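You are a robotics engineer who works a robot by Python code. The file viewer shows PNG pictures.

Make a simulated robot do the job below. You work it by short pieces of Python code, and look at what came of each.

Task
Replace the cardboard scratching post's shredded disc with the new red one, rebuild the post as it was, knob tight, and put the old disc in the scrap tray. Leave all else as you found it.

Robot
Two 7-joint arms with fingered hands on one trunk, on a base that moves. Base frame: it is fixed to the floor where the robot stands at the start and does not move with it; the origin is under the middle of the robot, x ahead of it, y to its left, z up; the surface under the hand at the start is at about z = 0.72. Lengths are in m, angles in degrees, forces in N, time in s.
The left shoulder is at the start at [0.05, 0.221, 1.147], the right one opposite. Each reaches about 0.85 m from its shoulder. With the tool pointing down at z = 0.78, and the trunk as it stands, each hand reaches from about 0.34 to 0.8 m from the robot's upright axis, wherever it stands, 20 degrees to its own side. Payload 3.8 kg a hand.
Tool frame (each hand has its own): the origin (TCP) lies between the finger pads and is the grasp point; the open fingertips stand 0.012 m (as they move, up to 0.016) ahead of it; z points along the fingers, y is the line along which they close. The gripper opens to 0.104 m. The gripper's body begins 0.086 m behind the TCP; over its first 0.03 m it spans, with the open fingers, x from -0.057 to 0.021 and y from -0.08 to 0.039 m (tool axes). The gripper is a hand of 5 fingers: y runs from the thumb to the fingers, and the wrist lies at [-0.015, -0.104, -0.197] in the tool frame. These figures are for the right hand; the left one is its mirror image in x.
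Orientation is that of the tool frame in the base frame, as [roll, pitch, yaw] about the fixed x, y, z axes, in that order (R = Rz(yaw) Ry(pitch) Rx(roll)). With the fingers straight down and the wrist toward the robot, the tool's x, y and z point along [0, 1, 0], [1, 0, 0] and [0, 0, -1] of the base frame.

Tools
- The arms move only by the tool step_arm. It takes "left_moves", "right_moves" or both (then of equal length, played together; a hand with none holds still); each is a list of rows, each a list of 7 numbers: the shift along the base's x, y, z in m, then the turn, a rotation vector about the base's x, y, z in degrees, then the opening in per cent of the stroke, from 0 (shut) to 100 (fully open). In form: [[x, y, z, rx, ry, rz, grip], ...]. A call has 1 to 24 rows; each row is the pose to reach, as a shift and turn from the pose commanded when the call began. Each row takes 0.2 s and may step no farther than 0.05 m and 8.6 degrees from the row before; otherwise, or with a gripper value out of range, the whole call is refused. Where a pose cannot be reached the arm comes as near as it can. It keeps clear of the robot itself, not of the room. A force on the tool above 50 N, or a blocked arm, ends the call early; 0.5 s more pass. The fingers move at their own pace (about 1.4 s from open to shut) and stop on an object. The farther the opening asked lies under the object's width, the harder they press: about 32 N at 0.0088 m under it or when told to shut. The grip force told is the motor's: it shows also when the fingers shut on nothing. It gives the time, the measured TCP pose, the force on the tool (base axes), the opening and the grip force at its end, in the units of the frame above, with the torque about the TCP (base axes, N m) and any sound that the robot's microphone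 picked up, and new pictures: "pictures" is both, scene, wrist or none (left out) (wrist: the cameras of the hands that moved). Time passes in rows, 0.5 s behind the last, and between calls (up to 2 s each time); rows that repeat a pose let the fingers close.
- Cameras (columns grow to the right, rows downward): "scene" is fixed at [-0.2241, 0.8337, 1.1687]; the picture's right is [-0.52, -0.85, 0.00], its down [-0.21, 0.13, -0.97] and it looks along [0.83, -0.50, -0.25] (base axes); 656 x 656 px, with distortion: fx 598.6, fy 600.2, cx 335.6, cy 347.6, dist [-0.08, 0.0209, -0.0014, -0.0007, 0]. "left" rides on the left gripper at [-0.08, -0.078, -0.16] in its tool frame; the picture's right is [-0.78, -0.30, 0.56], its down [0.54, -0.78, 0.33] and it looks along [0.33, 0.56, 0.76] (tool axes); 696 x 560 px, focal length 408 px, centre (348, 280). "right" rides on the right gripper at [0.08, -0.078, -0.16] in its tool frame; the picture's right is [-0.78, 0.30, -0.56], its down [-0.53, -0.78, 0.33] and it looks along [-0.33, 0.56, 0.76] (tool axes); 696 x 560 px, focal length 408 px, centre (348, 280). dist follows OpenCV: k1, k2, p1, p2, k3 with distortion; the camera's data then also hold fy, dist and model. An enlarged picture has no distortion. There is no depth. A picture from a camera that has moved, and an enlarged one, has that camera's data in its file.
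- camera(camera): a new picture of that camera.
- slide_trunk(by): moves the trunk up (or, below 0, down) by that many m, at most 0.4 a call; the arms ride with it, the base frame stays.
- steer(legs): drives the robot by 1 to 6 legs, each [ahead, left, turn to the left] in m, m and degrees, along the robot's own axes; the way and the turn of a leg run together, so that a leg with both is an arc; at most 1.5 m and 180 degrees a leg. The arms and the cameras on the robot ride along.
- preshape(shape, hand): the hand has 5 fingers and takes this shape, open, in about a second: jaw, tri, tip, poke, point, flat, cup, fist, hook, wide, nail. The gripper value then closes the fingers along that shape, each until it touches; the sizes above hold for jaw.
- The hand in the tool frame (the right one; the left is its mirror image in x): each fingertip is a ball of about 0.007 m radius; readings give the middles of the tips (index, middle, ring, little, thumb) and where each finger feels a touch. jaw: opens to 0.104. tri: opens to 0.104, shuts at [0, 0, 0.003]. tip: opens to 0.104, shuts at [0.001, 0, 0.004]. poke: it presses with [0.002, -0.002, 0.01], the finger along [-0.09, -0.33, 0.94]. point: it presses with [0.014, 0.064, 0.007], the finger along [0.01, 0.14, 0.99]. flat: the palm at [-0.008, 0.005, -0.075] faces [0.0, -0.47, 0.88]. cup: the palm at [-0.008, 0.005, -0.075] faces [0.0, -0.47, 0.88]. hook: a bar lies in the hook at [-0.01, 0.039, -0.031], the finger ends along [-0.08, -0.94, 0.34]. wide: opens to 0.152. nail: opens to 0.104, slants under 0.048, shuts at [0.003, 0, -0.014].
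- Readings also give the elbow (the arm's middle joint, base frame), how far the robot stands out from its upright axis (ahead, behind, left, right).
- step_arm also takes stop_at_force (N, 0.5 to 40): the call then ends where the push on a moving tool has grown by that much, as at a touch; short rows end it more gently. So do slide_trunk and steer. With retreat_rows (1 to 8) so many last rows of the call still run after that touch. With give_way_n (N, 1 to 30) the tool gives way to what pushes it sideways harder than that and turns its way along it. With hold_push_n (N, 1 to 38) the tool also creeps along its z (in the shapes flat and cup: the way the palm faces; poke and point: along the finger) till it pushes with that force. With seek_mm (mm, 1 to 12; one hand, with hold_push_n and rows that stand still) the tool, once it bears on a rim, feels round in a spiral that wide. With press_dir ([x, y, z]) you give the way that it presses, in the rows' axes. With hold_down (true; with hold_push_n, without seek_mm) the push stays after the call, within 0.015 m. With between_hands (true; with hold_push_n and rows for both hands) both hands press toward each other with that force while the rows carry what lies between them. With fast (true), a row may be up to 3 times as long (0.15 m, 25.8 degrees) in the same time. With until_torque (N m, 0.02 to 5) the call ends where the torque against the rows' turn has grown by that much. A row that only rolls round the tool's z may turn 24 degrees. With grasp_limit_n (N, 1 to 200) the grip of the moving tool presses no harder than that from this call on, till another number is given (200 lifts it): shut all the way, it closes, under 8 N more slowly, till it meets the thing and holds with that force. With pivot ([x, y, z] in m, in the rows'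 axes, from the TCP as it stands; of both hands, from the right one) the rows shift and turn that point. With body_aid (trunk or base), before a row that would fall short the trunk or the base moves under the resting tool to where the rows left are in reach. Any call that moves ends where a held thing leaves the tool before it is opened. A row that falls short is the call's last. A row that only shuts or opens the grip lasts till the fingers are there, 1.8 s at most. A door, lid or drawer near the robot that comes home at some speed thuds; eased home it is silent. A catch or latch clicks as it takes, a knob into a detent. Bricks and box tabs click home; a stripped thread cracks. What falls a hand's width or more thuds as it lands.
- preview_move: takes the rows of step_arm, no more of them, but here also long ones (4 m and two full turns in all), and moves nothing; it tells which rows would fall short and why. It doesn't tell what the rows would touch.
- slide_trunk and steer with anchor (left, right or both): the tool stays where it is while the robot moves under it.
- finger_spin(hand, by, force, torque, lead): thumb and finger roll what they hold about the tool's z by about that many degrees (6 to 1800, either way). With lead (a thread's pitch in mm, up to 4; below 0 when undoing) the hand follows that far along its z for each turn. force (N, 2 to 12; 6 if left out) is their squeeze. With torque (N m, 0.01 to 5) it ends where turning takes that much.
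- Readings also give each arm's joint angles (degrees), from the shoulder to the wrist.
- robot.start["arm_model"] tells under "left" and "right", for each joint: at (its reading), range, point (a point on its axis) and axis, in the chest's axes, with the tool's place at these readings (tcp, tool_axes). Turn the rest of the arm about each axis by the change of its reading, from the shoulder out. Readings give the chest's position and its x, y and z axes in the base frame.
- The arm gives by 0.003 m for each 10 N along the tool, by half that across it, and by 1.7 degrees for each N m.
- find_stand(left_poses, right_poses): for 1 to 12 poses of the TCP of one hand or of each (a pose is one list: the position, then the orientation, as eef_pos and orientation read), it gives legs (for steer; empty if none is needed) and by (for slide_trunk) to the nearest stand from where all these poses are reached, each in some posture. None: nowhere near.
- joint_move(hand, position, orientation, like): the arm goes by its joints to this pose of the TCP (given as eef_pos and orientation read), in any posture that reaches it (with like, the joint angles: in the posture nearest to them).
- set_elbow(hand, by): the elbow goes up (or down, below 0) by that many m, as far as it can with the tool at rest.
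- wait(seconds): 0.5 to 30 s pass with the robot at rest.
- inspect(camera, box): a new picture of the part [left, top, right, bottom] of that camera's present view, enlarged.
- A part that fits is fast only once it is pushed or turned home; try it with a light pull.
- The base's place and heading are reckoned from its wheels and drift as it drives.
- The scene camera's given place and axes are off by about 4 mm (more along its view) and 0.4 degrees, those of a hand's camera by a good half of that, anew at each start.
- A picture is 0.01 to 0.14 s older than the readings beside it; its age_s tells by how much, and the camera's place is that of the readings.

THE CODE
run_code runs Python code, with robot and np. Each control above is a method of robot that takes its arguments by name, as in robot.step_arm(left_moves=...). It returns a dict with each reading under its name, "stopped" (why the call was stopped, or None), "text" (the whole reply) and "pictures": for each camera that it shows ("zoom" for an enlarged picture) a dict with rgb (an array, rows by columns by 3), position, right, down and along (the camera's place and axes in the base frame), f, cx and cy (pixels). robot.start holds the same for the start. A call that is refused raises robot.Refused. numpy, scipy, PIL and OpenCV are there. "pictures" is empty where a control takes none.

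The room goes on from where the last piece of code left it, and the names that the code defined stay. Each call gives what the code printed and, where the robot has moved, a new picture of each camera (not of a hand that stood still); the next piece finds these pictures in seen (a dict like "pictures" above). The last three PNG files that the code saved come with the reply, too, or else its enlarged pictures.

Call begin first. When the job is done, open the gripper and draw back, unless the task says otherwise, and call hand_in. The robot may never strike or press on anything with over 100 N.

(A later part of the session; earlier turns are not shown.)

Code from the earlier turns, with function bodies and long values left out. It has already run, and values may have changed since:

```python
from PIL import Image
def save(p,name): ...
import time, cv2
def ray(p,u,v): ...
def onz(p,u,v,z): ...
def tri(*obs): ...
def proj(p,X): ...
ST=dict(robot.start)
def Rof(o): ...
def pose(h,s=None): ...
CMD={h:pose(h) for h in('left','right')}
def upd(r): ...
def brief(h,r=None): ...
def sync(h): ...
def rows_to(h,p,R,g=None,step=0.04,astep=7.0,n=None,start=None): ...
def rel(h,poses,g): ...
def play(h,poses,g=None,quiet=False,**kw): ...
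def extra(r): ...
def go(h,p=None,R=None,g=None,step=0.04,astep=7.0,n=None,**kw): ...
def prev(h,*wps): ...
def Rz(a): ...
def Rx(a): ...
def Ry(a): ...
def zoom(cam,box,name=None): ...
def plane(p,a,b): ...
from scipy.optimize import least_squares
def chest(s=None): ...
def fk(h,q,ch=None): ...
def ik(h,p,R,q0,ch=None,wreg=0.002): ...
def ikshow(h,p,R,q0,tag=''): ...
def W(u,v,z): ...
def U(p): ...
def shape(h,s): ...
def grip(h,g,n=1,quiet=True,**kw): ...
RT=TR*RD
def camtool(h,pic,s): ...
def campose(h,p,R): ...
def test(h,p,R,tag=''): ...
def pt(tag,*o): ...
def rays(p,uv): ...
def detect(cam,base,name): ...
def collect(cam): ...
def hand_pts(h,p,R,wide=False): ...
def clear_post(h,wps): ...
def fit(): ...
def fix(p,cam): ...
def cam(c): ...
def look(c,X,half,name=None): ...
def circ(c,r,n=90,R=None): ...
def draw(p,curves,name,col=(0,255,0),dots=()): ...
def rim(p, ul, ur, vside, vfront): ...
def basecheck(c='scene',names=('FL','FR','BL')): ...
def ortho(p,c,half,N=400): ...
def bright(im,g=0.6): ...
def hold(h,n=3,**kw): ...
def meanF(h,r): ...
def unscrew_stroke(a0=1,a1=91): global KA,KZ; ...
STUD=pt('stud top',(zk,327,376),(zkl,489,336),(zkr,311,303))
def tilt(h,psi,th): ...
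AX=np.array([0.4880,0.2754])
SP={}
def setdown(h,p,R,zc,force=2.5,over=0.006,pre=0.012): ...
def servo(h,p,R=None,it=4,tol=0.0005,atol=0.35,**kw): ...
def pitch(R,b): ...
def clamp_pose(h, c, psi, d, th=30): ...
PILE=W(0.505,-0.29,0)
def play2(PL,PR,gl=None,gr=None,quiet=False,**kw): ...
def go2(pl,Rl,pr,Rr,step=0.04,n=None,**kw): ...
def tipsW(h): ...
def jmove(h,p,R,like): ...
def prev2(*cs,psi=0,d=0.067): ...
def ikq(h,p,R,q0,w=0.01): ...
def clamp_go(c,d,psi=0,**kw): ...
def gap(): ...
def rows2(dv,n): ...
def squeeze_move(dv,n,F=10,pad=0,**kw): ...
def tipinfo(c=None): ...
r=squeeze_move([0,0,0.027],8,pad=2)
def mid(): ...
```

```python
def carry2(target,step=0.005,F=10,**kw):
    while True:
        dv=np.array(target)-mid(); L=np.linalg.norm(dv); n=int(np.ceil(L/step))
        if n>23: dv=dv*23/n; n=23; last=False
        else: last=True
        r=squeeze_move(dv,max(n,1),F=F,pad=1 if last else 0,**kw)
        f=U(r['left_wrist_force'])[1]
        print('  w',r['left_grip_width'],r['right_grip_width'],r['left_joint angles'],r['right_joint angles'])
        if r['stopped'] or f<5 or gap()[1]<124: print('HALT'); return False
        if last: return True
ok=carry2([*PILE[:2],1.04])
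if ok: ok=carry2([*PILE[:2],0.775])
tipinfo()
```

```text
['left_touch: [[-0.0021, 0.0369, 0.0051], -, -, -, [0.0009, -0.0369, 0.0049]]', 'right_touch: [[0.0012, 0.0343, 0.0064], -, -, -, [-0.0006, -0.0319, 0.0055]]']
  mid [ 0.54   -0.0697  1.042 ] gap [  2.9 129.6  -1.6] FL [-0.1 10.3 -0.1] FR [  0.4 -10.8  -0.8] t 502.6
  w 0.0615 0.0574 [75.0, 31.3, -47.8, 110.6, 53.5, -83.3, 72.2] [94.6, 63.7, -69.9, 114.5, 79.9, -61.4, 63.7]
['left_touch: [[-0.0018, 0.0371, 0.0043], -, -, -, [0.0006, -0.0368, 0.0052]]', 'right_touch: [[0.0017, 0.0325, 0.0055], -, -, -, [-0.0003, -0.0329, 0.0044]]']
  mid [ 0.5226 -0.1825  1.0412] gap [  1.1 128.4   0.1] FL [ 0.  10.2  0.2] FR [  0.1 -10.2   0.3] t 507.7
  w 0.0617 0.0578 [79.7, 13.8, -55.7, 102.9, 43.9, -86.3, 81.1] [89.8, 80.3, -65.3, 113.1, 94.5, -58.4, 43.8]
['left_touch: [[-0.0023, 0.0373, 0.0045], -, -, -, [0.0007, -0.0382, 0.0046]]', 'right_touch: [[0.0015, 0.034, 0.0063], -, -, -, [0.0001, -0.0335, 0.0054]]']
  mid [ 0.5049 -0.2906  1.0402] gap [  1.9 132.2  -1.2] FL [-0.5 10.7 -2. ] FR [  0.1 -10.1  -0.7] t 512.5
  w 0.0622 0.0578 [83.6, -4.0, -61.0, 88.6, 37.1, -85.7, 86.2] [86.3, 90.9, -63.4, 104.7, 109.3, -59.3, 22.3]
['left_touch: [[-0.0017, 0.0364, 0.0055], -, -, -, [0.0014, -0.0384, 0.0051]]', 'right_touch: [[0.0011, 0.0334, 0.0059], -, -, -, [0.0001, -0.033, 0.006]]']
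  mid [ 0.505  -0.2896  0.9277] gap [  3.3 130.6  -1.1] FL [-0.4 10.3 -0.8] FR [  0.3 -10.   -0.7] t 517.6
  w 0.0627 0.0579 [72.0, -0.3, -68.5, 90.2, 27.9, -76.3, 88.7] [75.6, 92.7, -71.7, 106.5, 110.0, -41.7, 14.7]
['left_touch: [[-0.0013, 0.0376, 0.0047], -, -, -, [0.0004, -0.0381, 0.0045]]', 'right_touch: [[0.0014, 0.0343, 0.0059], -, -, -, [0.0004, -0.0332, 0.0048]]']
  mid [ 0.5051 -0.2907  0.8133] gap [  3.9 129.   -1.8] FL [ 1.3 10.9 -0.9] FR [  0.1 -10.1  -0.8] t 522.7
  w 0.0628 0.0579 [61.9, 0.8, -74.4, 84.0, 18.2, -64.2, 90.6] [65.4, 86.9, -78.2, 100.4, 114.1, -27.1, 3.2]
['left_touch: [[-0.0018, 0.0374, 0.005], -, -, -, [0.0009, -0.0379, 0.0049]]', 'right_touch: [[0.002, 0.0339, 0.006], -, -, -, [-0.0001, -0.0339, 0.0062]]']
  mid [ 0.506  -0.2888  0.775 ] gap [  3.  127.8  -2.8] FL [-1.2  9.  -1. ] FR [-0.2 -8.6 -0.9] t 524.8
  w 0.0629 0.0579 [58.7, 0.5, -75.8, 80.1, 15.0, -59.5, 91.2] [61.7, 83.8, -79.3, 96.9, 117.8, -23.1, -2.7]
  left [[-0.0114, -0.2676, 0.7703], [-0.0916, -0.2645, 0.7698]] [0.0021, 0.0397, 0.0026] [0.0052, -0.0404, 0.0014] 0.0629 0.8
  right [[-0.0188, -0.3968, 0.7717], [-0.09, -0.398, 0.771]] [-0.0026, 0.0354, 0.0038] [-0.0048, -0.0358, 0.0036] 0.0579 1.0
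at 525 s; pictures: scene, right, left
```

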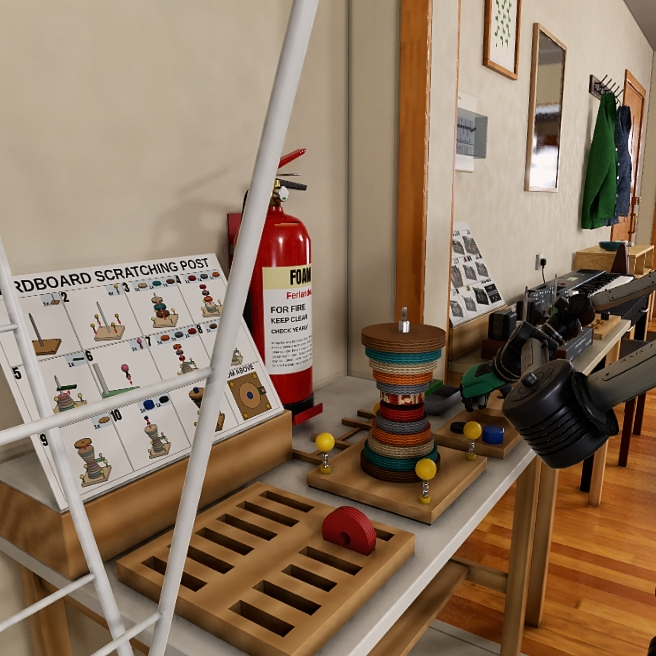

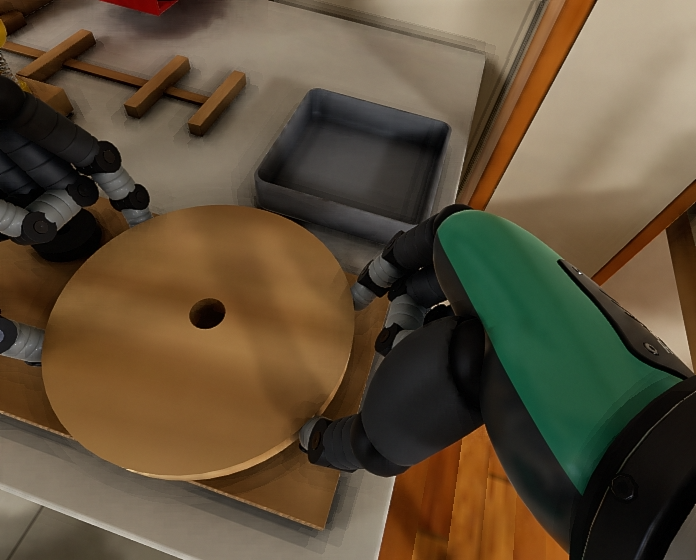

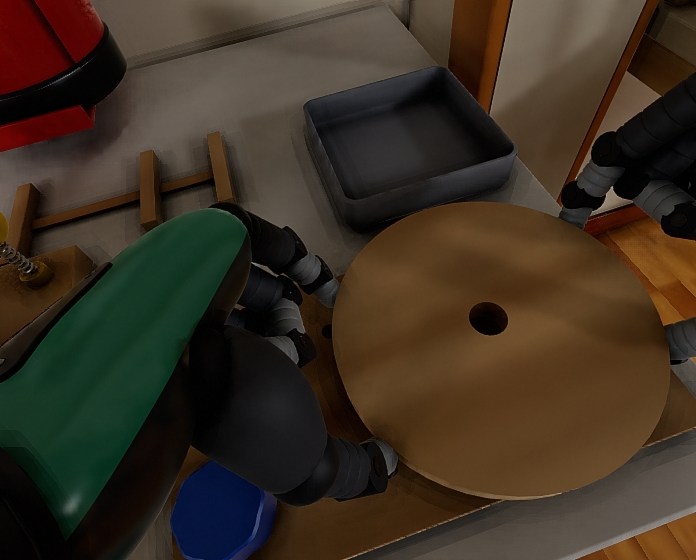

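```python
r=squeeze_move([0,0,0.7535-mid()[2]],10,pad=2)
def fz2():
    r=upd(robot.wait(seconds=0.7)); return r['left_mean force'][2],r['right_mean force'][2]
for i in range(7):
    a,b=fz2(); print(mid()[2],a,b)
    if a+b>0.5: break
    r=squeeze_move([0,0,-0.001],1,pad=1)
PLATE_DOWN={h:pose(h) for h in('left','right')}; tipinfo()
```

```text
['left_mean force: [-3.93, 9.48, 2.53]', 'left_touch: [[-0.0017, 0.0382, 0.0058], -, -, -, [0.005, -0.0392, 0.0071]]', 'right_mean force: [4.31, -9.35, -0.71]', 'right_touch: [[0.0019, 0.0334, 0.0058], -, -, -, [-0.0014, -0.0345, 0.0068]]']
  mid [ 0.5044 -0.2889  0.7549] gap [  1.7 127.9  -2.1] FL [ 1.4 10.3  2.5] FR [-0.8 -9.3 -0.2] t 527.4
0.75485 2.74 -0.12
  left [[-0.0137, -0.2678, 0.7504], [-0.095, -0.2648, 0.7497]] [0.0021, 0.0397, 0.0026] [0.0052, -0.0416, 0.0018] 0.0629 0.5
  right [[-0.0198, -0.3971, 0.7512], [-0.091, -0.3983, 0.7505]] [-0.0026, 0.0354, 0.0038] [-0.0048, -0.0358, 0.0036] 0.0579 0.7
at 528 s; pictures: scene, right, left
```

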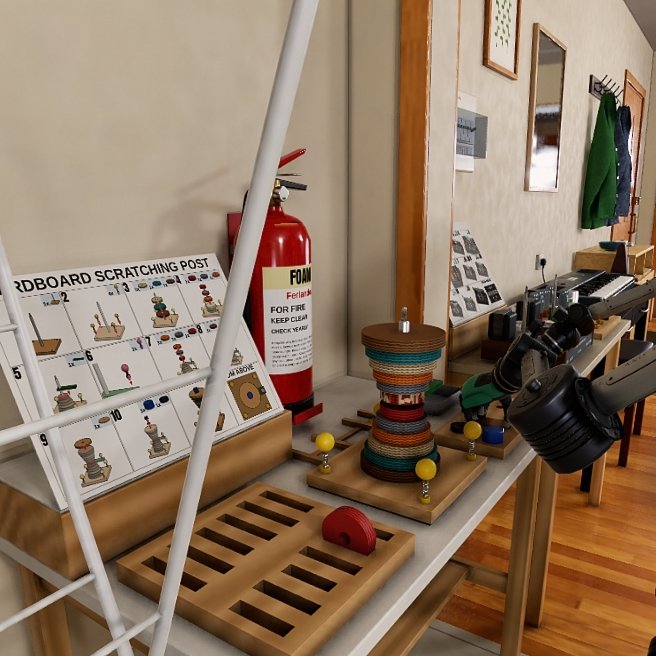

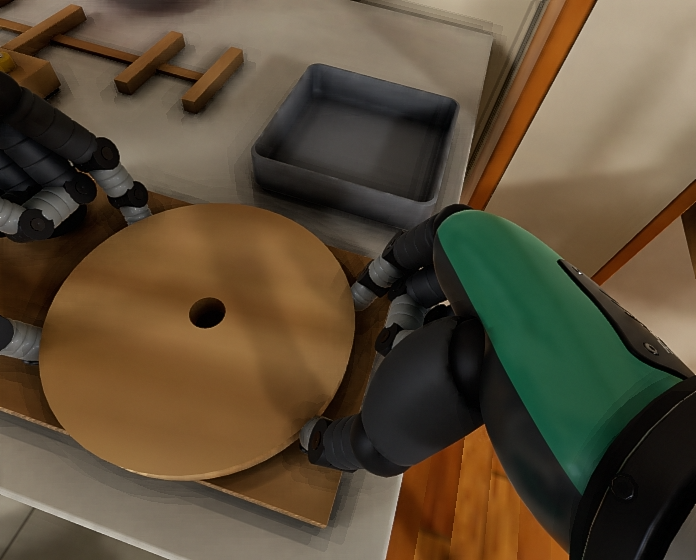

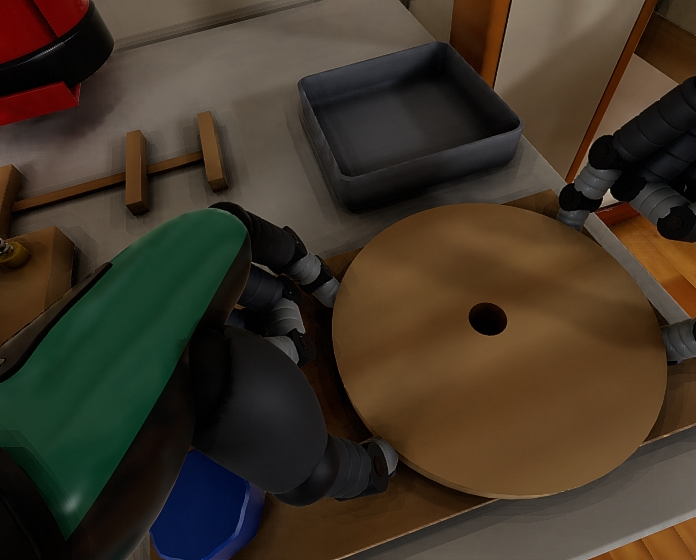

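```python
dv=W(0,0.011,0)
r=go2(CMD['left'][0]+dv+[0,0,0.0005],None,CMD['right'][0]-dv,None,n=8)
r=go2(CMD['left'][0]+[0,0,0.05],None,CMD['right'][0]+[0,0,0.05],None,n=5,quiet=True)
zl=look('left',[*PILE[:2],0.755],200,'a.png'); zr=look('right',[*PILE[:2],0.755],200,'b.png')
```

```text
left_touch: [[-0.0043, 0.0342, 0.0062], -, -, -, [-0.0049, -0.0339, 0.0057]]
right_touch: [[0.0051, 0.0288, 0.0068], -, -, -, [0.0051, -0.0303, 0.0063]]
left t 530.0 pos [0.549, 0.0165, 0.7552] ori [179.8, 30.1, 114.7] F [-1.1, 0.6, -0.1] T [0.02, -0.01, 0.0] w 0.0597 gf 0.1 elb [0.1686, 0.2956, 0.9283] stop None
right t 530.0 pos [0.6063, -0.1133, 0.7551] ori [-179.8, -30.1, 114.6] F [0.1, -1.5, -0.4] T [-0.01, -0.02, 0.04] w 0.052 gf 0.1 elb [0.3199, -0.4121, 1.0802] stop None
at 531 s; pictures: scene, right, left, a.png, b.png
```

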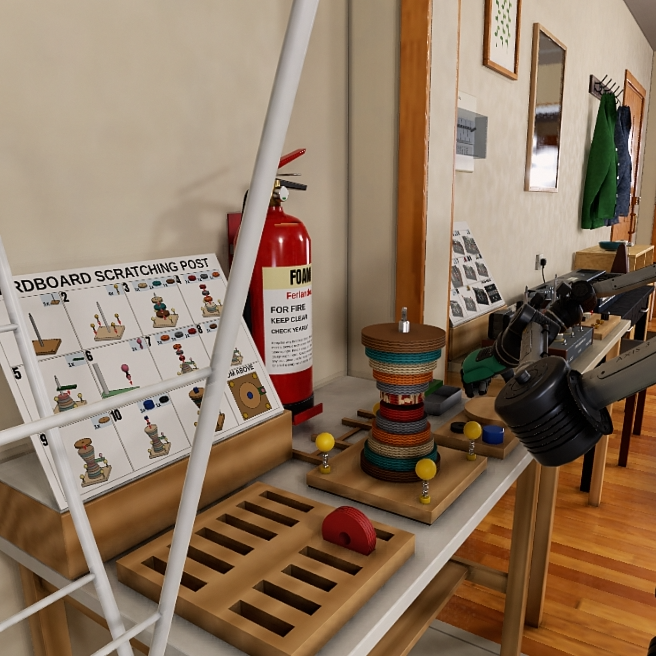

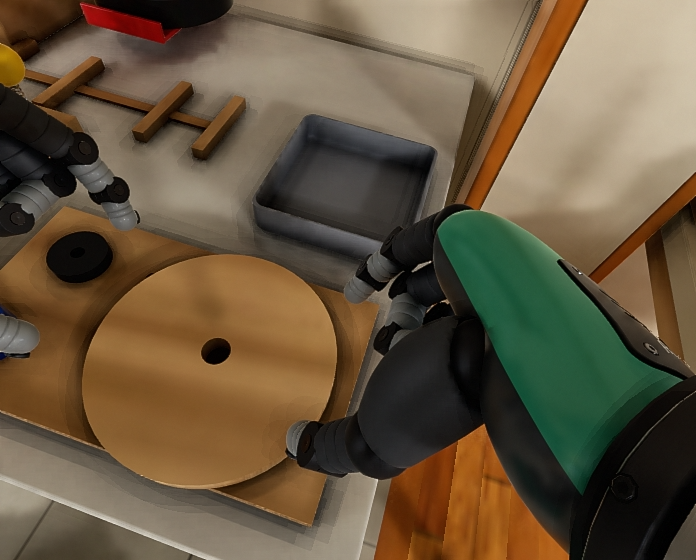

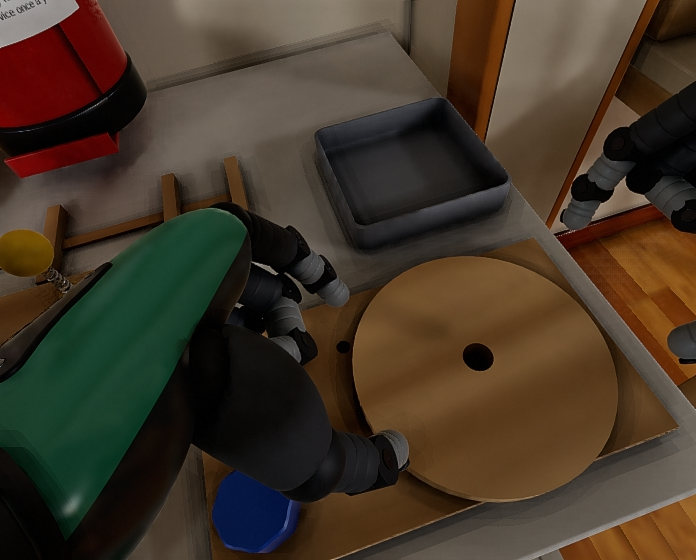

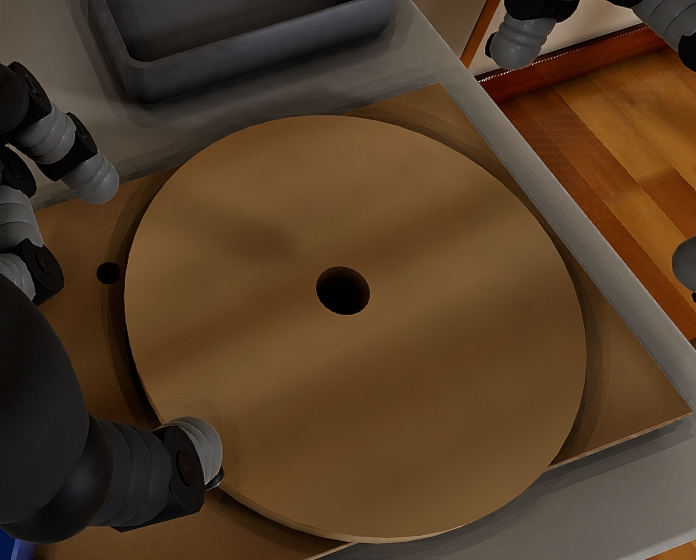

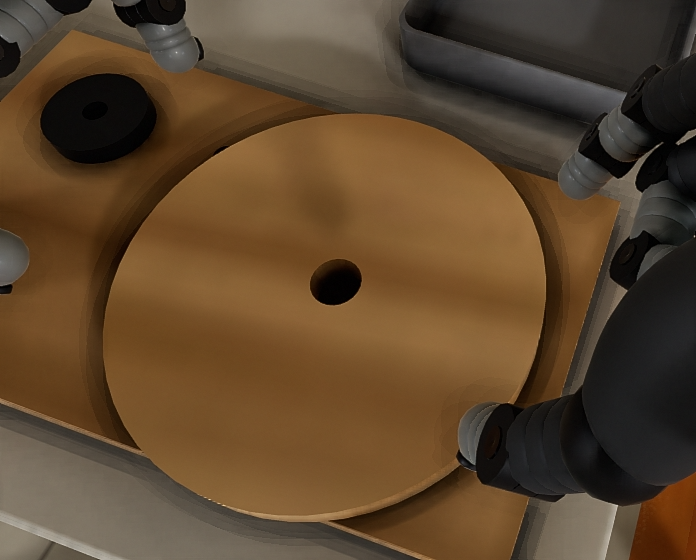

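```python
PC=pt('plate hole top',(zl,343,290),(zr,335,282)); PILE=np.array([*PC[:2],0])
clamp_go([*PILE[:2],1.07],0.10,quiet=True)
p,R=clamp_pose('left',[*AX,1.10],0,0.12); go('left',p,R,quiet=True)
OBSL=(W(0.50,0.25,1.10),Rz(-30)*RT)
go('left',*OBSL); print(ST['left_joint angles'],U(ST['left_elbow']))
go('right',W(0.53,-0.15,1.07),Rz(20)*RT,quiet=True)
shape('right','wide')
go('right',[*AX,1.04],Rz(20)*RT,g=97); print(ST['right_joint angles'])
go('right',[*AX,0.985],quiet=True,step=0.02)
r=go('right',[*AX,0.9555],step=0.003,stop_at_force=3)
print(servo('right',[*AX,0.9555],Rz(20)*RT))
look('scene',[*AX,0.975],70,'a.png');
```

```text
plate hole top [ 0.5765 -0.0472  0.7564] uvz [ 0.5025 -0.2864  0.7564] [0.0001, 0.0001]
left joints allow a turn about the tool's z of: [100.0, -160.0]
left t 538.0 pos [0.3494, 0.4358, 1.0985] ori [-179.9, 0.4, 84.8] F [-1.3, 0.4, -0.1] T [-0.01, -0.01, 0.01] w 0.0623 gf 0.1 elb [0.0118, 0.5094, 1.0735] stop None
[74.0, 56.8, -26.7, 108.8, 80.9, -96.8, 10.2] [0.226  0.4567 1.0735]
NOTE err 0.0072 0.5 None
right joints allow a turn about the tool's z of: [150.0, -120.0]
right joints allow a turn about the tool's z of: [100.0, -110.0]
right t 542.1 pos [0.4885, 0.2732, 1.0384] ori [-179.9, 0.1, 135.2] F [-0.7, 0.2, -0.5] T [0.05, 0.0, -0.01] w 0.1483 gf 0.1 elb [0.4337, -0.1196, 1.1322] stop None
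[99.5, 19.7, -71.5, 91.8, 62.1, -84.3, 48.4]
right joints allow a turn about the tool's z of: [110.0, -110.0]
right t 545.5 pos [0.4901, 0.2744, 0.9561] ori [-180.0, 0.1, 135.2] F [-0.4, 0.3, -0.4] T [0.03, 0.0, 0.0] w 0.1483 gf 0.0 elb [0.434, -0.135, 1.0955] stop None
[ 0.6 -1.   1.3]
at 547 s; pictures: scene, right, left, a.png
```

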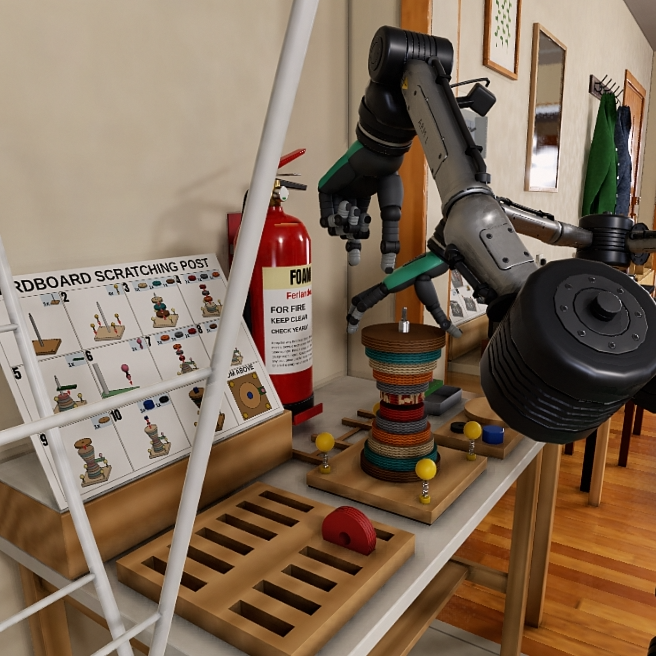

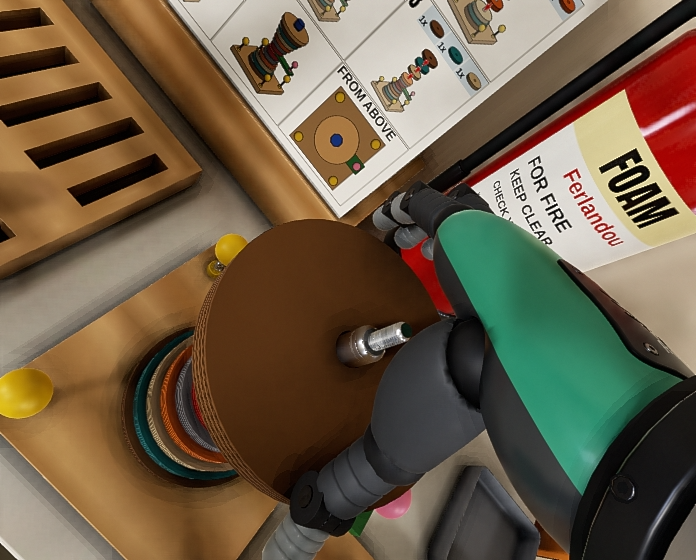

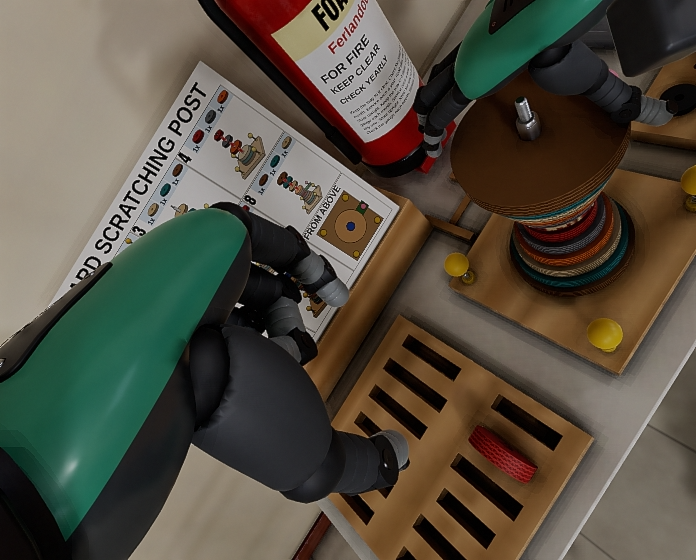

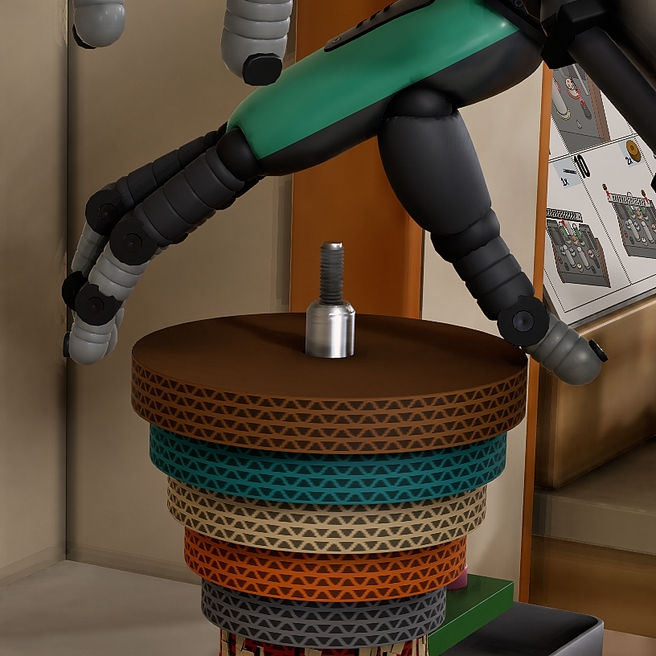

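```python
zr=look('right',STUD,60,'b.png'); zl=look('left',STUD,60,'c.png')
print(proj(zr,STUD),proj(zl,STUD))
r=grip('right',78,4,quiet=False,grasp_limit_n=10); print(r['right_fingertips'])
r=go('right',CMD['right'][0]+[0,0,0.008],step=0.002,stop_at_force=4)
r=upd(robot.wait(seconds=3)); brief('right'); print(extra(r),r['right_fingertips'])
look('scene',[*AX,0.975],70,'a.png');
```

```text
[[352.8571 281.6647]] [[352.6597 284.2274]]
left_mean force: [-0.1, -0.05, -0.14]
right_mean force: [-0.64, -0.74, 1.16]
right_touch: [[0.0057, 0.0645, -0.0104], [-0.0099, 0.0638, -0.0023], [-0.0251, 0.0598, -0.0066], -, [0.0007, -0.0637, -0.0119]]
right joints allow a turn about the tool's z of: [110.0, -110.0]
right t 549.1 pos [0.4887, 0.2752, 0.9572] ori [179.9, 0.1, 135.2] F [-1.2, -2.3, 2.8] T [0.05, -0.03, 0.03] w 0.1244 gf 9.7 elb [0.4331, -0.1336, 1.0944] stop None
[[0.0062, 0.0705, -0.0051], [-0.0105, 0.0701, -0.0017], [-0.0275, 0.0651, -0.0031], [-0.0417, 0.0578, -0.0195], [-0.0004, -0.0702, -0.004]]
NOTE err 0.0050 0.2 stopped in row 5 (right hand): the force on the tool changed by as much as was asked; the commanded pose now lies on the row's line, as far along as the tool got
right_touch: [[0.0075, 0.065, -0.0103], [-0.01, 0.0653, -0.002], [-0.0252, 0.06, -0.0042], -, [0.0008, -0.0638, -0.0124]]
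right joints allow a turn about the tool's z of: [110.0, -110.0]
stopped in row 5 (right hand): the force on the tool changed by as much as was asked; the commanded pose now lies on the row's line, as far along as the tool got
right t 550.5 pos [0.4896, 0.2742, 0.9593] ori [180.0, 0.1, 135.2] F [-0.9, -0.7, 0.0] T [-0.01, -0.01, 0.02] w 0.1241 gf 10.3 elb [0.4331, -0.1336, 1.0944] stop stopped in row 5 (right hand): the force on the tool changed by as much as was asked; the commanded pose now lies on the row's line, as far along as the tool got
right t 553.5 pos [0.49, 0.2755, 0.9578] ori [180.0, 0.1, 135.2] F [0.4, -2.9, 0.6] T [0.05, 0.02, 0.0] w 0.1231 gf 9.9 elb [0.4374, -0.1353, 1.0931] stop None
['left_mean force: [-0.02, -0.03, 0.0]', 'right_mean force: [0.03, -2.23, 0.53]', 'right_touch: [[0.0064, 0.0653, -0.0105], [-0.0093, 0.0647, -0.0019], [-0.0259, 0.0593, -0.0048], -, [0.0015, -0.0642, -0.0106]]'] [[0.0061, 0.0712, -0.0037], [-0.0107, 0.0689, -0.0015], [-0.0277, 0.064, -0.0026], [-0.0431, 0.0602, -0.0218], [0.0006, -0.0708, -0.0045]]
at 554 s; pictures: scene, right, b.png, c.png, a.png
```

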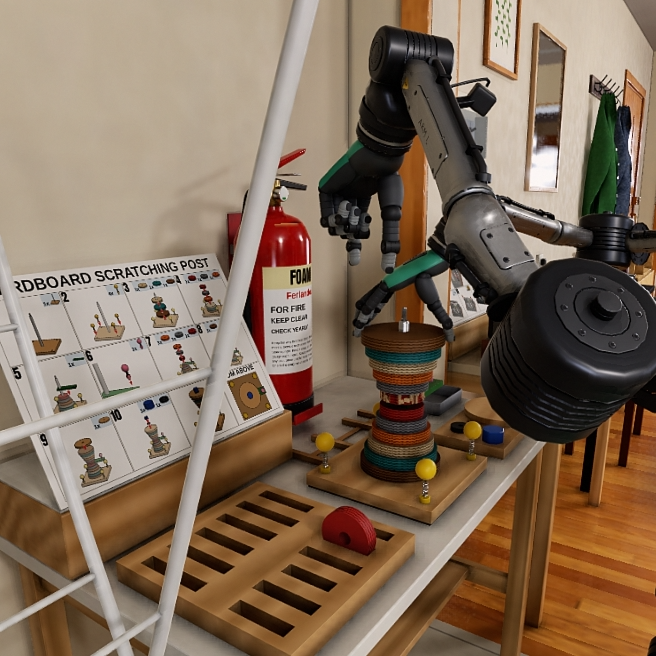

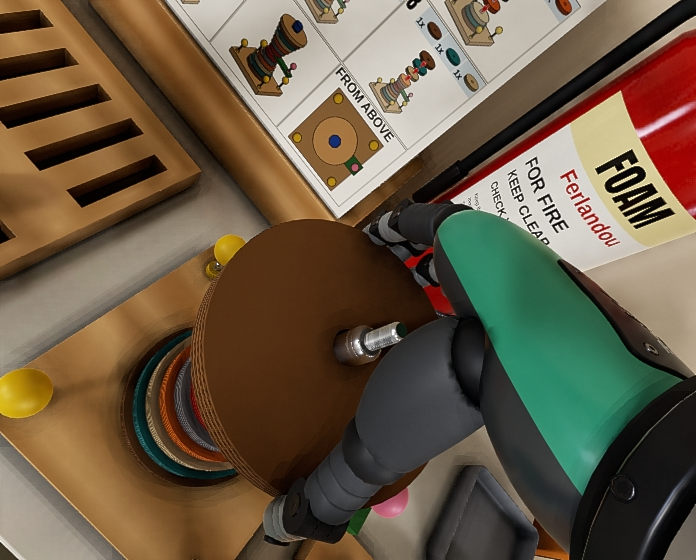

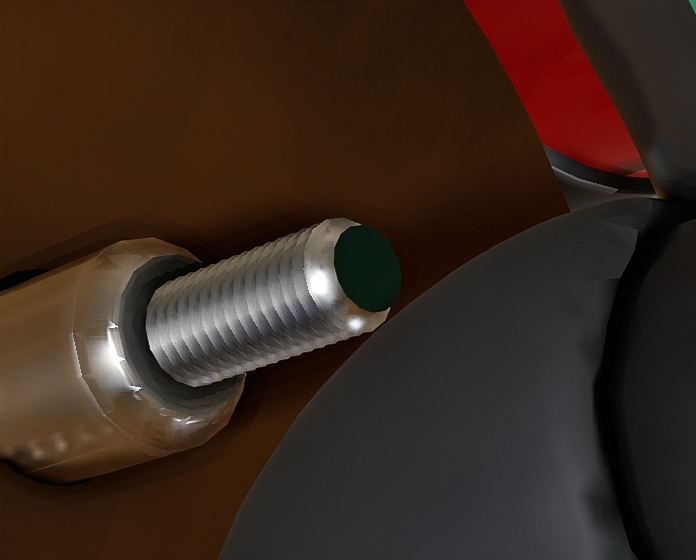

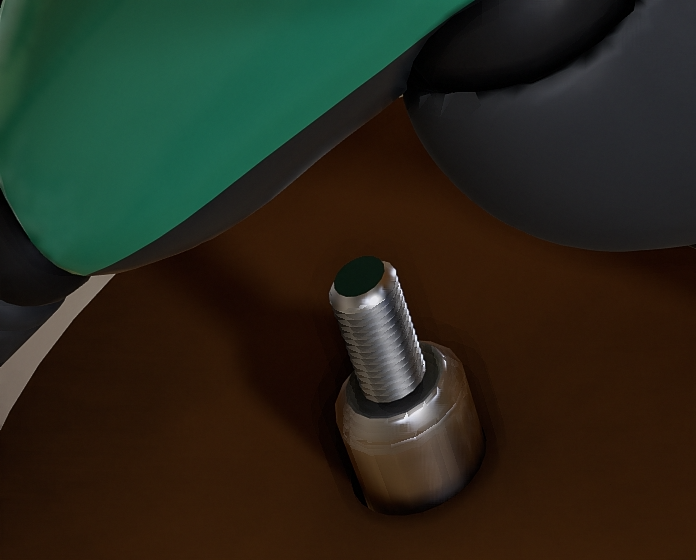

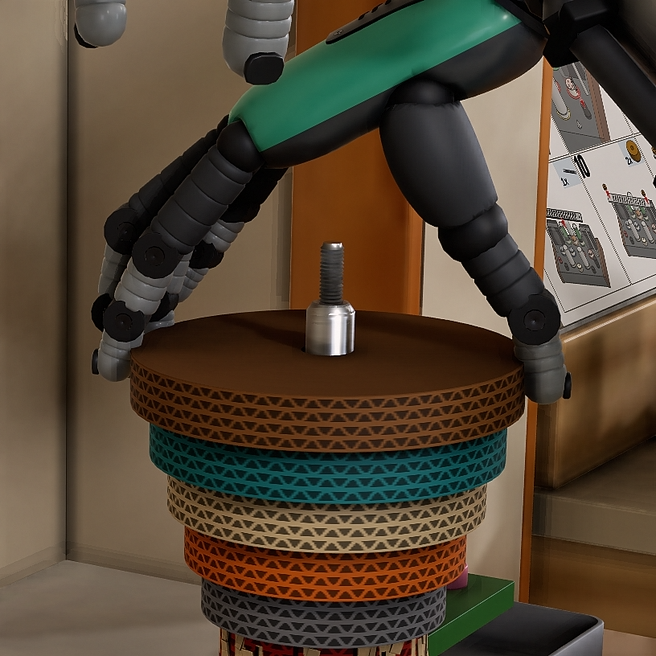

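```python
r=go('right',CMD['right'][0]+[0,0,0.010],step=0.002,stop_at_force=8)
za=look('scene',[*AX,0.975],70,'a.png')
r=upd(robot.wait(seconds=12)); brief('right'); print(extra(r),r['right_fingertips'])
zb=look('scene',[*AX,0.975],70,'b.png');
```

```text
right_touch: [[0.0061, 0.0647, -0.0097], [-0.0095, 0.0637, -0.0019], [-0.0265, 0.0589, -0.0053], -, [0.0005, -0.0639, -0.0117]]
right joints allow a turn about the tool's z of: [110.0, -110.0]
right t 555.2 pos [0.4892, 0.274, 0.9687] ori [180.0, 0.1, 135.2] F [1.6, -1.9, -1.2] T [0.05, 0.02, -0.01] w 0.1226 gf 10.6 elb [0.4358, -0.1331, 1.0972] stop None
right t 567.2 pos [0.4888, 0.2737, 0.969] ori [180.0, 0.1, 135.2] F [-0.5, -2.8, -1.7] T [0.03, 0.0, -0.02] w 0.1229 gf 10.3 elb [0.4358, -0.1331, 1.0972] stop None
['left_mean force: [0.02, -0.01, 0.0]', 'right_mean force: [0.8, -2.68, -1.22]', 'right_touch: [[0.0067, 0.0663, -0.0098], [-0.0094, 0.0649, -0.0017], [-0.0265, 0.0595, -0.0049], -, [0.0009, -0.0631, -0.0105]]'] [[0.006, 0.0711, -0.005], [-0.0113, 0.0703, -0.0016], [-0.0277, 0.064, -0.0026], [-0.0431, 0.0602, -0.0218], [0.0005, -0.0686, -0.0043]]
at 567 s; pictures: scene, right, a.png, b.png
```

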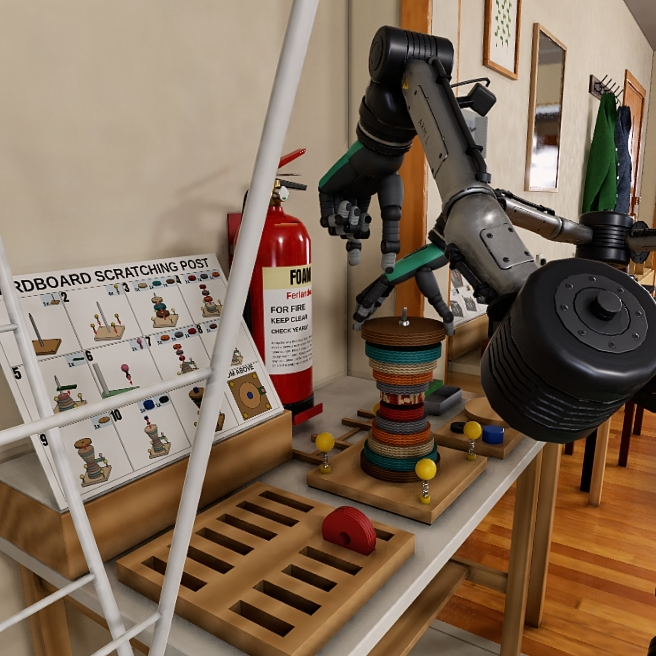

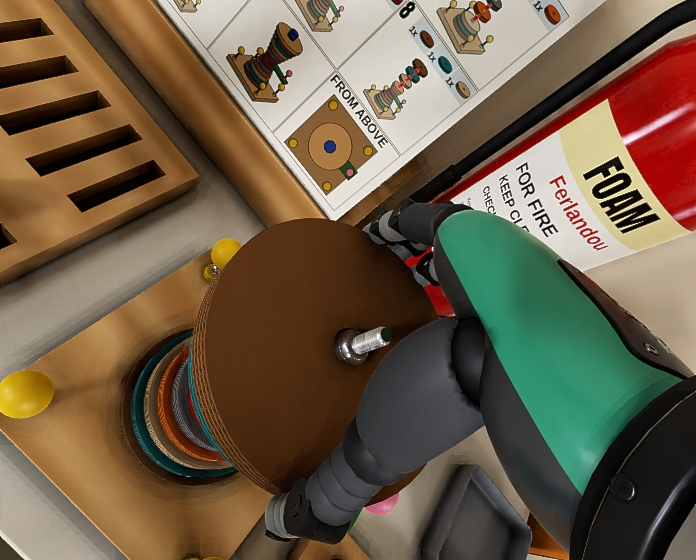

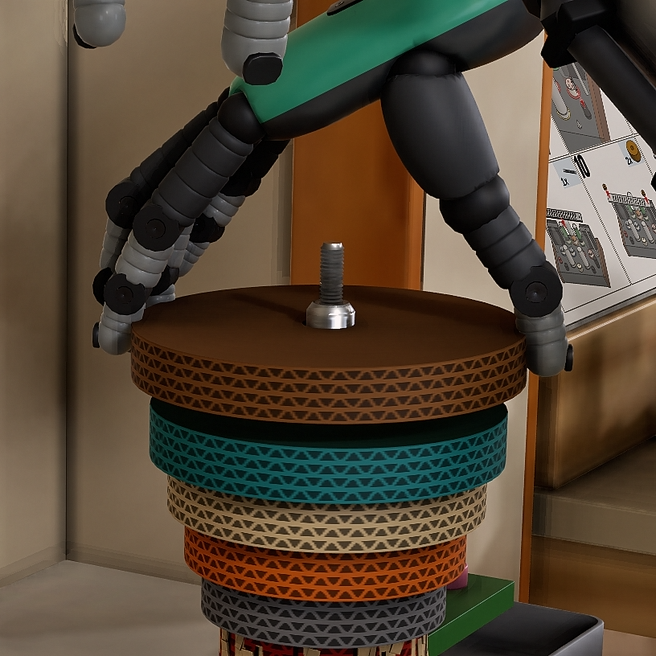

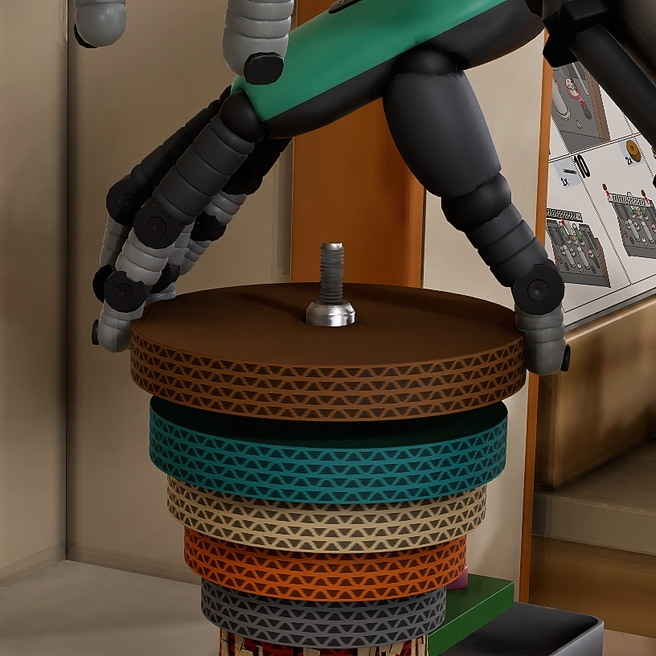

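```python
r=go('right',CMD['right'][0]+[0,0,0.022],step=0.003,stop_at_force=8,quiet=True)
r=go('right',[*CMD['right'][0][:2],1.035],step=0.006)
from scipy.ndimage import map_coordinates, gaussian_filter
DISC=dict(plate=(0.0718,0.014),brown=(0.065,0.018),teal=(0.059,0.018),beige=(0.053,0.018),orange=(0.047,0.018),grey=(0.041,0.018),red=(0.035,0.018),washer=(0.019,0.010))
def frame(nv):
    nv=nv/np.linalg.norm(nv); a=np.cross([0,1,0] if abs(nv[1])<0.8 else [1,0,0],nv); a/=np.linalg.norm(a); return nv,a,np.cross(nv,a)
def fitdisc(pics,top,nv,Rr,T,rh=0.0086,name=None,ranges=(0.004,0.002,0.001),fixn=False,verbose=True):
    # top: centre of the top face; edges used: far top rim, near bottom rim, hole's top edge
    n0,e1,e2=frame(np.array(nv,float)); x=np.zeros(5); top=np.array(top,float)
    labs=[gaussian_filter(cv2.cvtColor(bright(np.asarray(p['rgb']).astype('uint8'),0.7),cv2.COLOR_RGB2LAB).astype(float),(1,1,0)) for p in pics]
    def pts(x,spec):
        nn=n0+x[3]*e1+x[4]*e2; nn/=np.linalg.norm(nn); a=e1-nn*(e1@nn); a/=np.linalg.norm(a); b=np.cross(nn,a)
        return top+x[:3]+spec[:,1:2]*(np.cos(spec[:,:1])*a+np.sin(spec[:,:1])*b)-spec[:,2:3]*nn
    for rg in ranges:
        M=[]
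        for p,lab in zip(pics,labs):
            an=np.linspace(0,2*np.pi,120,endpoint=False); o=np.array(p['position'])
            rad=np.cos(an)[:,None]*e1+np.sin(an)[:,None]*e2
            P=pts(x,np.c_[an,0*an+Rr,0*an]); fac=np.sum((o-P)*rad,1)/np.linalg.norm(o-P,axis=1)
            above=(o-top)@n0>0
            sp=[np.c_[an,0*an+Rr,0*an+(0 if above else T)][fac<-0.05],np.c_[an,0*an+Rr,0*an+(T if above else 0)][fac>0.1]]
            if rh: sp.append(np.c_[an,0*an+rh,0*an+(0 if above else T)][::4])
            sp=np.vstack(sp); P=pts(x,sp); uv=proj(p,P); t=proj(p,pts(x,sp+[0.01,0,0]))-uv; t/=np.linalg.norm(t,axis=1)[:,None]; nr=np.c_[t[:,1],-t[:,0]]
            sc_=p['f']/((top-o)@p['along']); L=max(3,rg*sc_); s=np.linspace(-L,L,int(2*L)*2+1)
            Q=uv[:,None,:]+s[None,:,None]*nr[:,None,:]-0.5; H,Wd=lab.shape[:2]
            ok=(Q[...,0].min(1)>1)&(Q[...,0].max(1)<Wd-2)&(Q[...,1].min(1)>1)&(Q[...,1].max(1)<H-2)
            V=np.stack([map_coordinates(lab[...,k],[Q[...,1],Q[...,0]],order=1) for k in range(3)],-1)*[0.7,1.5,1.5]
            G=np.linalg.norm(np.gradient(V,s,axis=1),axis=2); i=np.argmax(G*np.exp(-0.5*(s/L/1.2)**2),1); g=G[np.arange(len(G)),i]
            ok&=(g>1.5)&(i>0)&(i<len(s)-1)
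            M.append((p,sp[ok],(uv+s[i][:,None]*nr)[ok],nr[ok],sc_))
        def res(x): return np.concatenate([np.sum((proj(p,pts(x,sp))-m)*nr,1)/sc_/(rg*0.25) for p,sp,m,nr,sc_ in M if len(sp)]+[x[3:]*(1e4 if fixn else 3)])
        x=least_squares(res,x,loss='cauchy',x_scale=[.001,.001,.001,.01,.01]).x
    e=res(x)[:-2]*ranges[-1]*0.25
    nn=n0+x[3]*e1+x[4]*e2; nn/=np.linalg.norm(nn); c=top+x[:3]
    if verbose: print('disc top uvz',U(c),'rel axis mm',(U(c-[*AX,0])[:2]*1000).round(1),'tilt(u,v) deg',np.degrees(U(nn)[:2]).round(1),'inl %d/%d'%((abs(e)<0.0004).sum(),len(e)))
    if name:
        ims=[]
        for p,sp,m,nr,sc_ in M:
            im=np.ascontiguousarray(bright(np.asarray(p['rgb']).astype('uint8'),0.8)); an=np.linspace(0,2*np.pi,72)
            for spc in[np.c_[an,0*an+Rr,0*an],np.c_[an,0*an+Rr,0*an+T]]+([np.c_[an,0*an+rh,0*an][::3]] if rh else []):
                for a in proj(p,pts(x,spc)): cv2.circle(im,(int(a[0]),int(a[1])),1,(0,255,0),-1)
            ims.append(cv2.resize(im,(int(im.shape[1]*500/im.shape[0]),500),interpolation=cv2.INTER_AREA))
        Image.fromarray(np.hstack(ims)).save(name)
    return c,nn
def shots(X,size,cams=('right','left','scene')):
    out=[]
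    for c in cams:
        b=cam(c); d=(np.array(X)-b['position'])@b['along']; half=float(np.clip(size*1.35*b['f']/d,55,330))
        out.append(look(c,X,half))
    return out
pm,Rm=pose('right')
top=pm+[0,0,0.968-0.9572]
pics=shots(top,0.065)
c,nn=fitdisc(pics,top,[0,0,1],*DISC['brown'],name='a.png')
print('in tool',Rm.inv().apply(c-pm),Rm.inv().apply(nn))
```

```text
right_touch: [[0.0066, 0.0663, -0.0112], [-0.0102, 0.0656, -0.0021], [-0.0257, 0.0606, -0.0052], -, [0.002, -0.0624, -0.0112]]
right joints allow a turn about the tool's z of: [100.0, -110.0]
right t 571.1 pos [0.4902, 0.2749, 1.0336] ori [180.0, 0.1, 135.2] F [0.0, -0.4, -0.1] T [0.0, -0.01, 0.03] w 0.1236 gf 9.8 elb [0.4335, -0.1218, 1.1253] stop None
disc top uvz [0.5617 0.0441 1.0434] rel axis mm [3.  0.7] tilt(u,v) deg [0.4 0.3] inl 216/324
in tool [ 0.0015  0.0019 -0.0098] [ 0.001   0.0079 -1.    ]
at 571 s; pictures: scene, right, a.png
```

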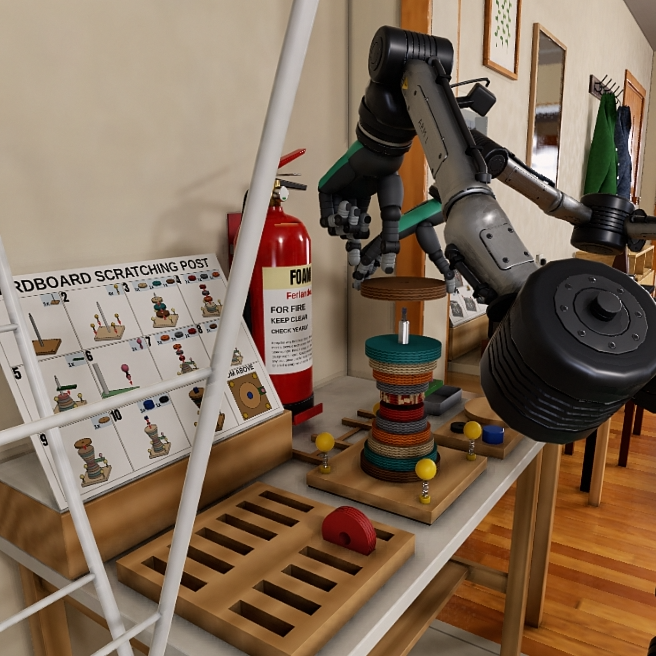

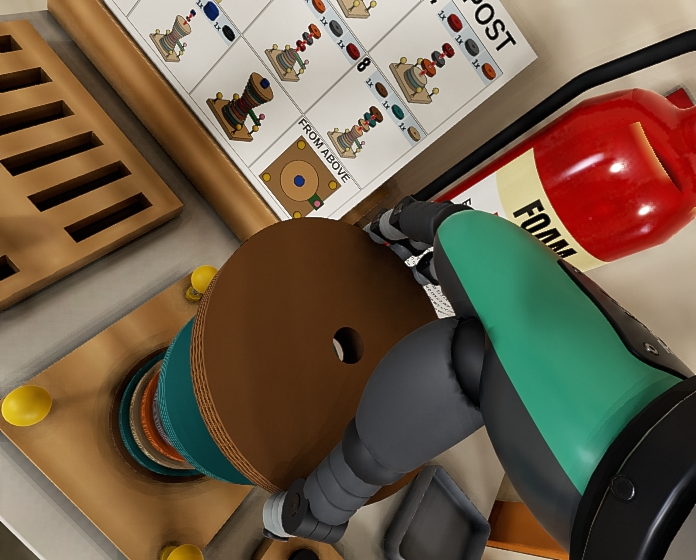

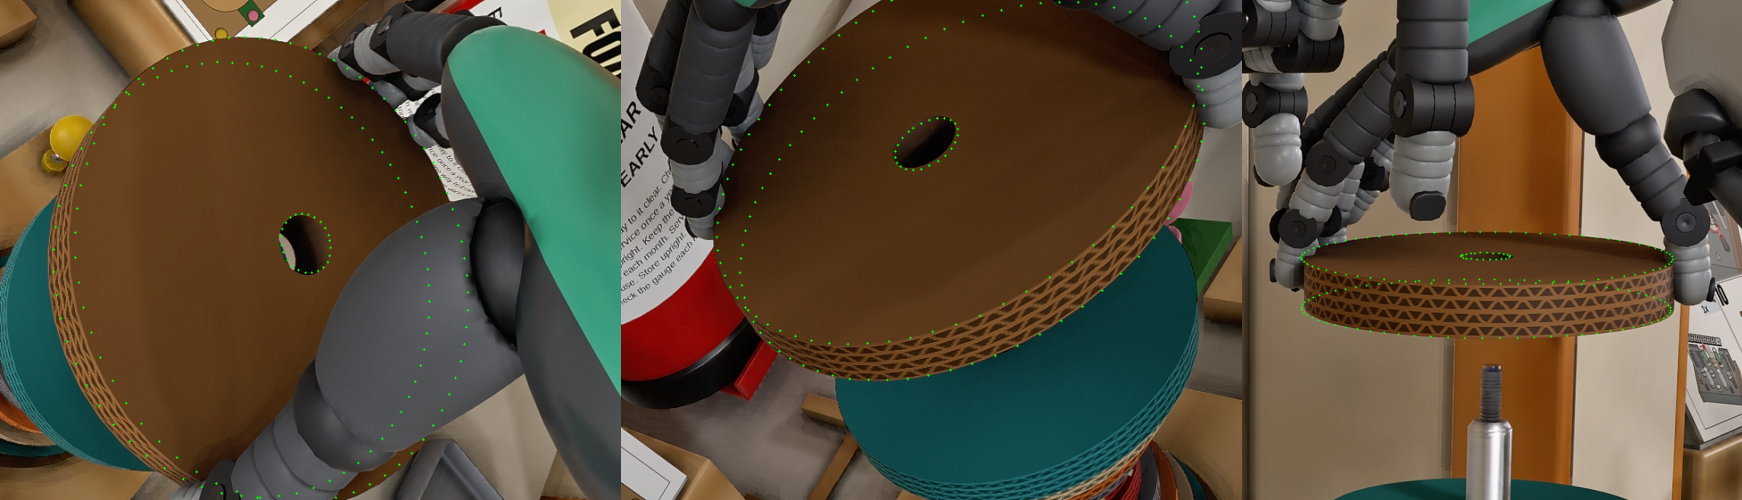

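```python
INH={}; INH['brown']=(Rm.inv().apply(c-pm),Rm.inv().apply(nn))
def place_on_pile(name,ztop_below,R,gopen,zsafe=1.035,spot=None):
    spot=PILE if spot is None else spot
    off=R.apply(INH[name][0]); tgt=np.array([spot[0],spot[1],ztop_below+DISC[name][1]])-off
    go('right',[tgt[0],tgt[1],max(zsafe,CMD['right'][0][2])],R,step=0.025,quiet=True)
    go('right',tgt+[0,0,0.03],R,step=0.025,quiet=True)
    go('right',tgt+[0,0,0.006],R,step=0.008,quiet=True)
    r=go('right',tgt-[0,0,0.005],R,step=0.0015,stop_at_force=2.5,quiet=True)
    r=hold('right'); print('down at',r['right_eef_pos'],'expected',tgt,'F',meanF('right',r))
    SP[name]=pose('right')
    grip('right',gopen,3)
    r=go('right',CMD['right'][0]+[0,0,0.05],step=0.01,quiet=True); print([l for l in extra(r) if 'touch' in l])
    top=np.array([spot[0],spot[1],ztop_below+DISC[name][1]])
    c,nn=fitdisc(shots(top,DISC[name][0],cams=('right',)),top,[0,0,1],*DISC[name],name='a.png',fixn=True)
    SP[name+'_top']=c
    return c
c=place_on_pile('brown',0.7555,Rz(10)*RT,96)
```

```text
NOTE err 0.0036 0.8 stopped in row 8 (right hand): the force on the tool changed by as much as was asked; the commanded pose now lies on the row's line, as far along as the tool got
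right_touch: [[0.0069, 0.0648, -0.009], [-0.0099, 0.0643, -0.0013], [-0.0249, 0.0594, -0.0049], -, [0.001, -0.0636, -0.0105]]
right joints allow a turn about the tool's z of: [140.0, -190.0]
stopped in row 8 (right hand): the force on the tool changed by as much as was asked; the commanded pose now lies on the row's line, as far along as the tool got
down at [0.5747, -0.0477, 0.7619] expected [ 0.5758 -0.0496  0.7637] F [-0.57 -0.05  1.51]
[]
disc top uvz [ 0.5033 -0.2848  0.7709] rel axis mm [ -55.4 -328.2] tilt(u,v) deg [-0. -0.] inl 97/104
at 584 s; pictures: scene, right, a.png
```

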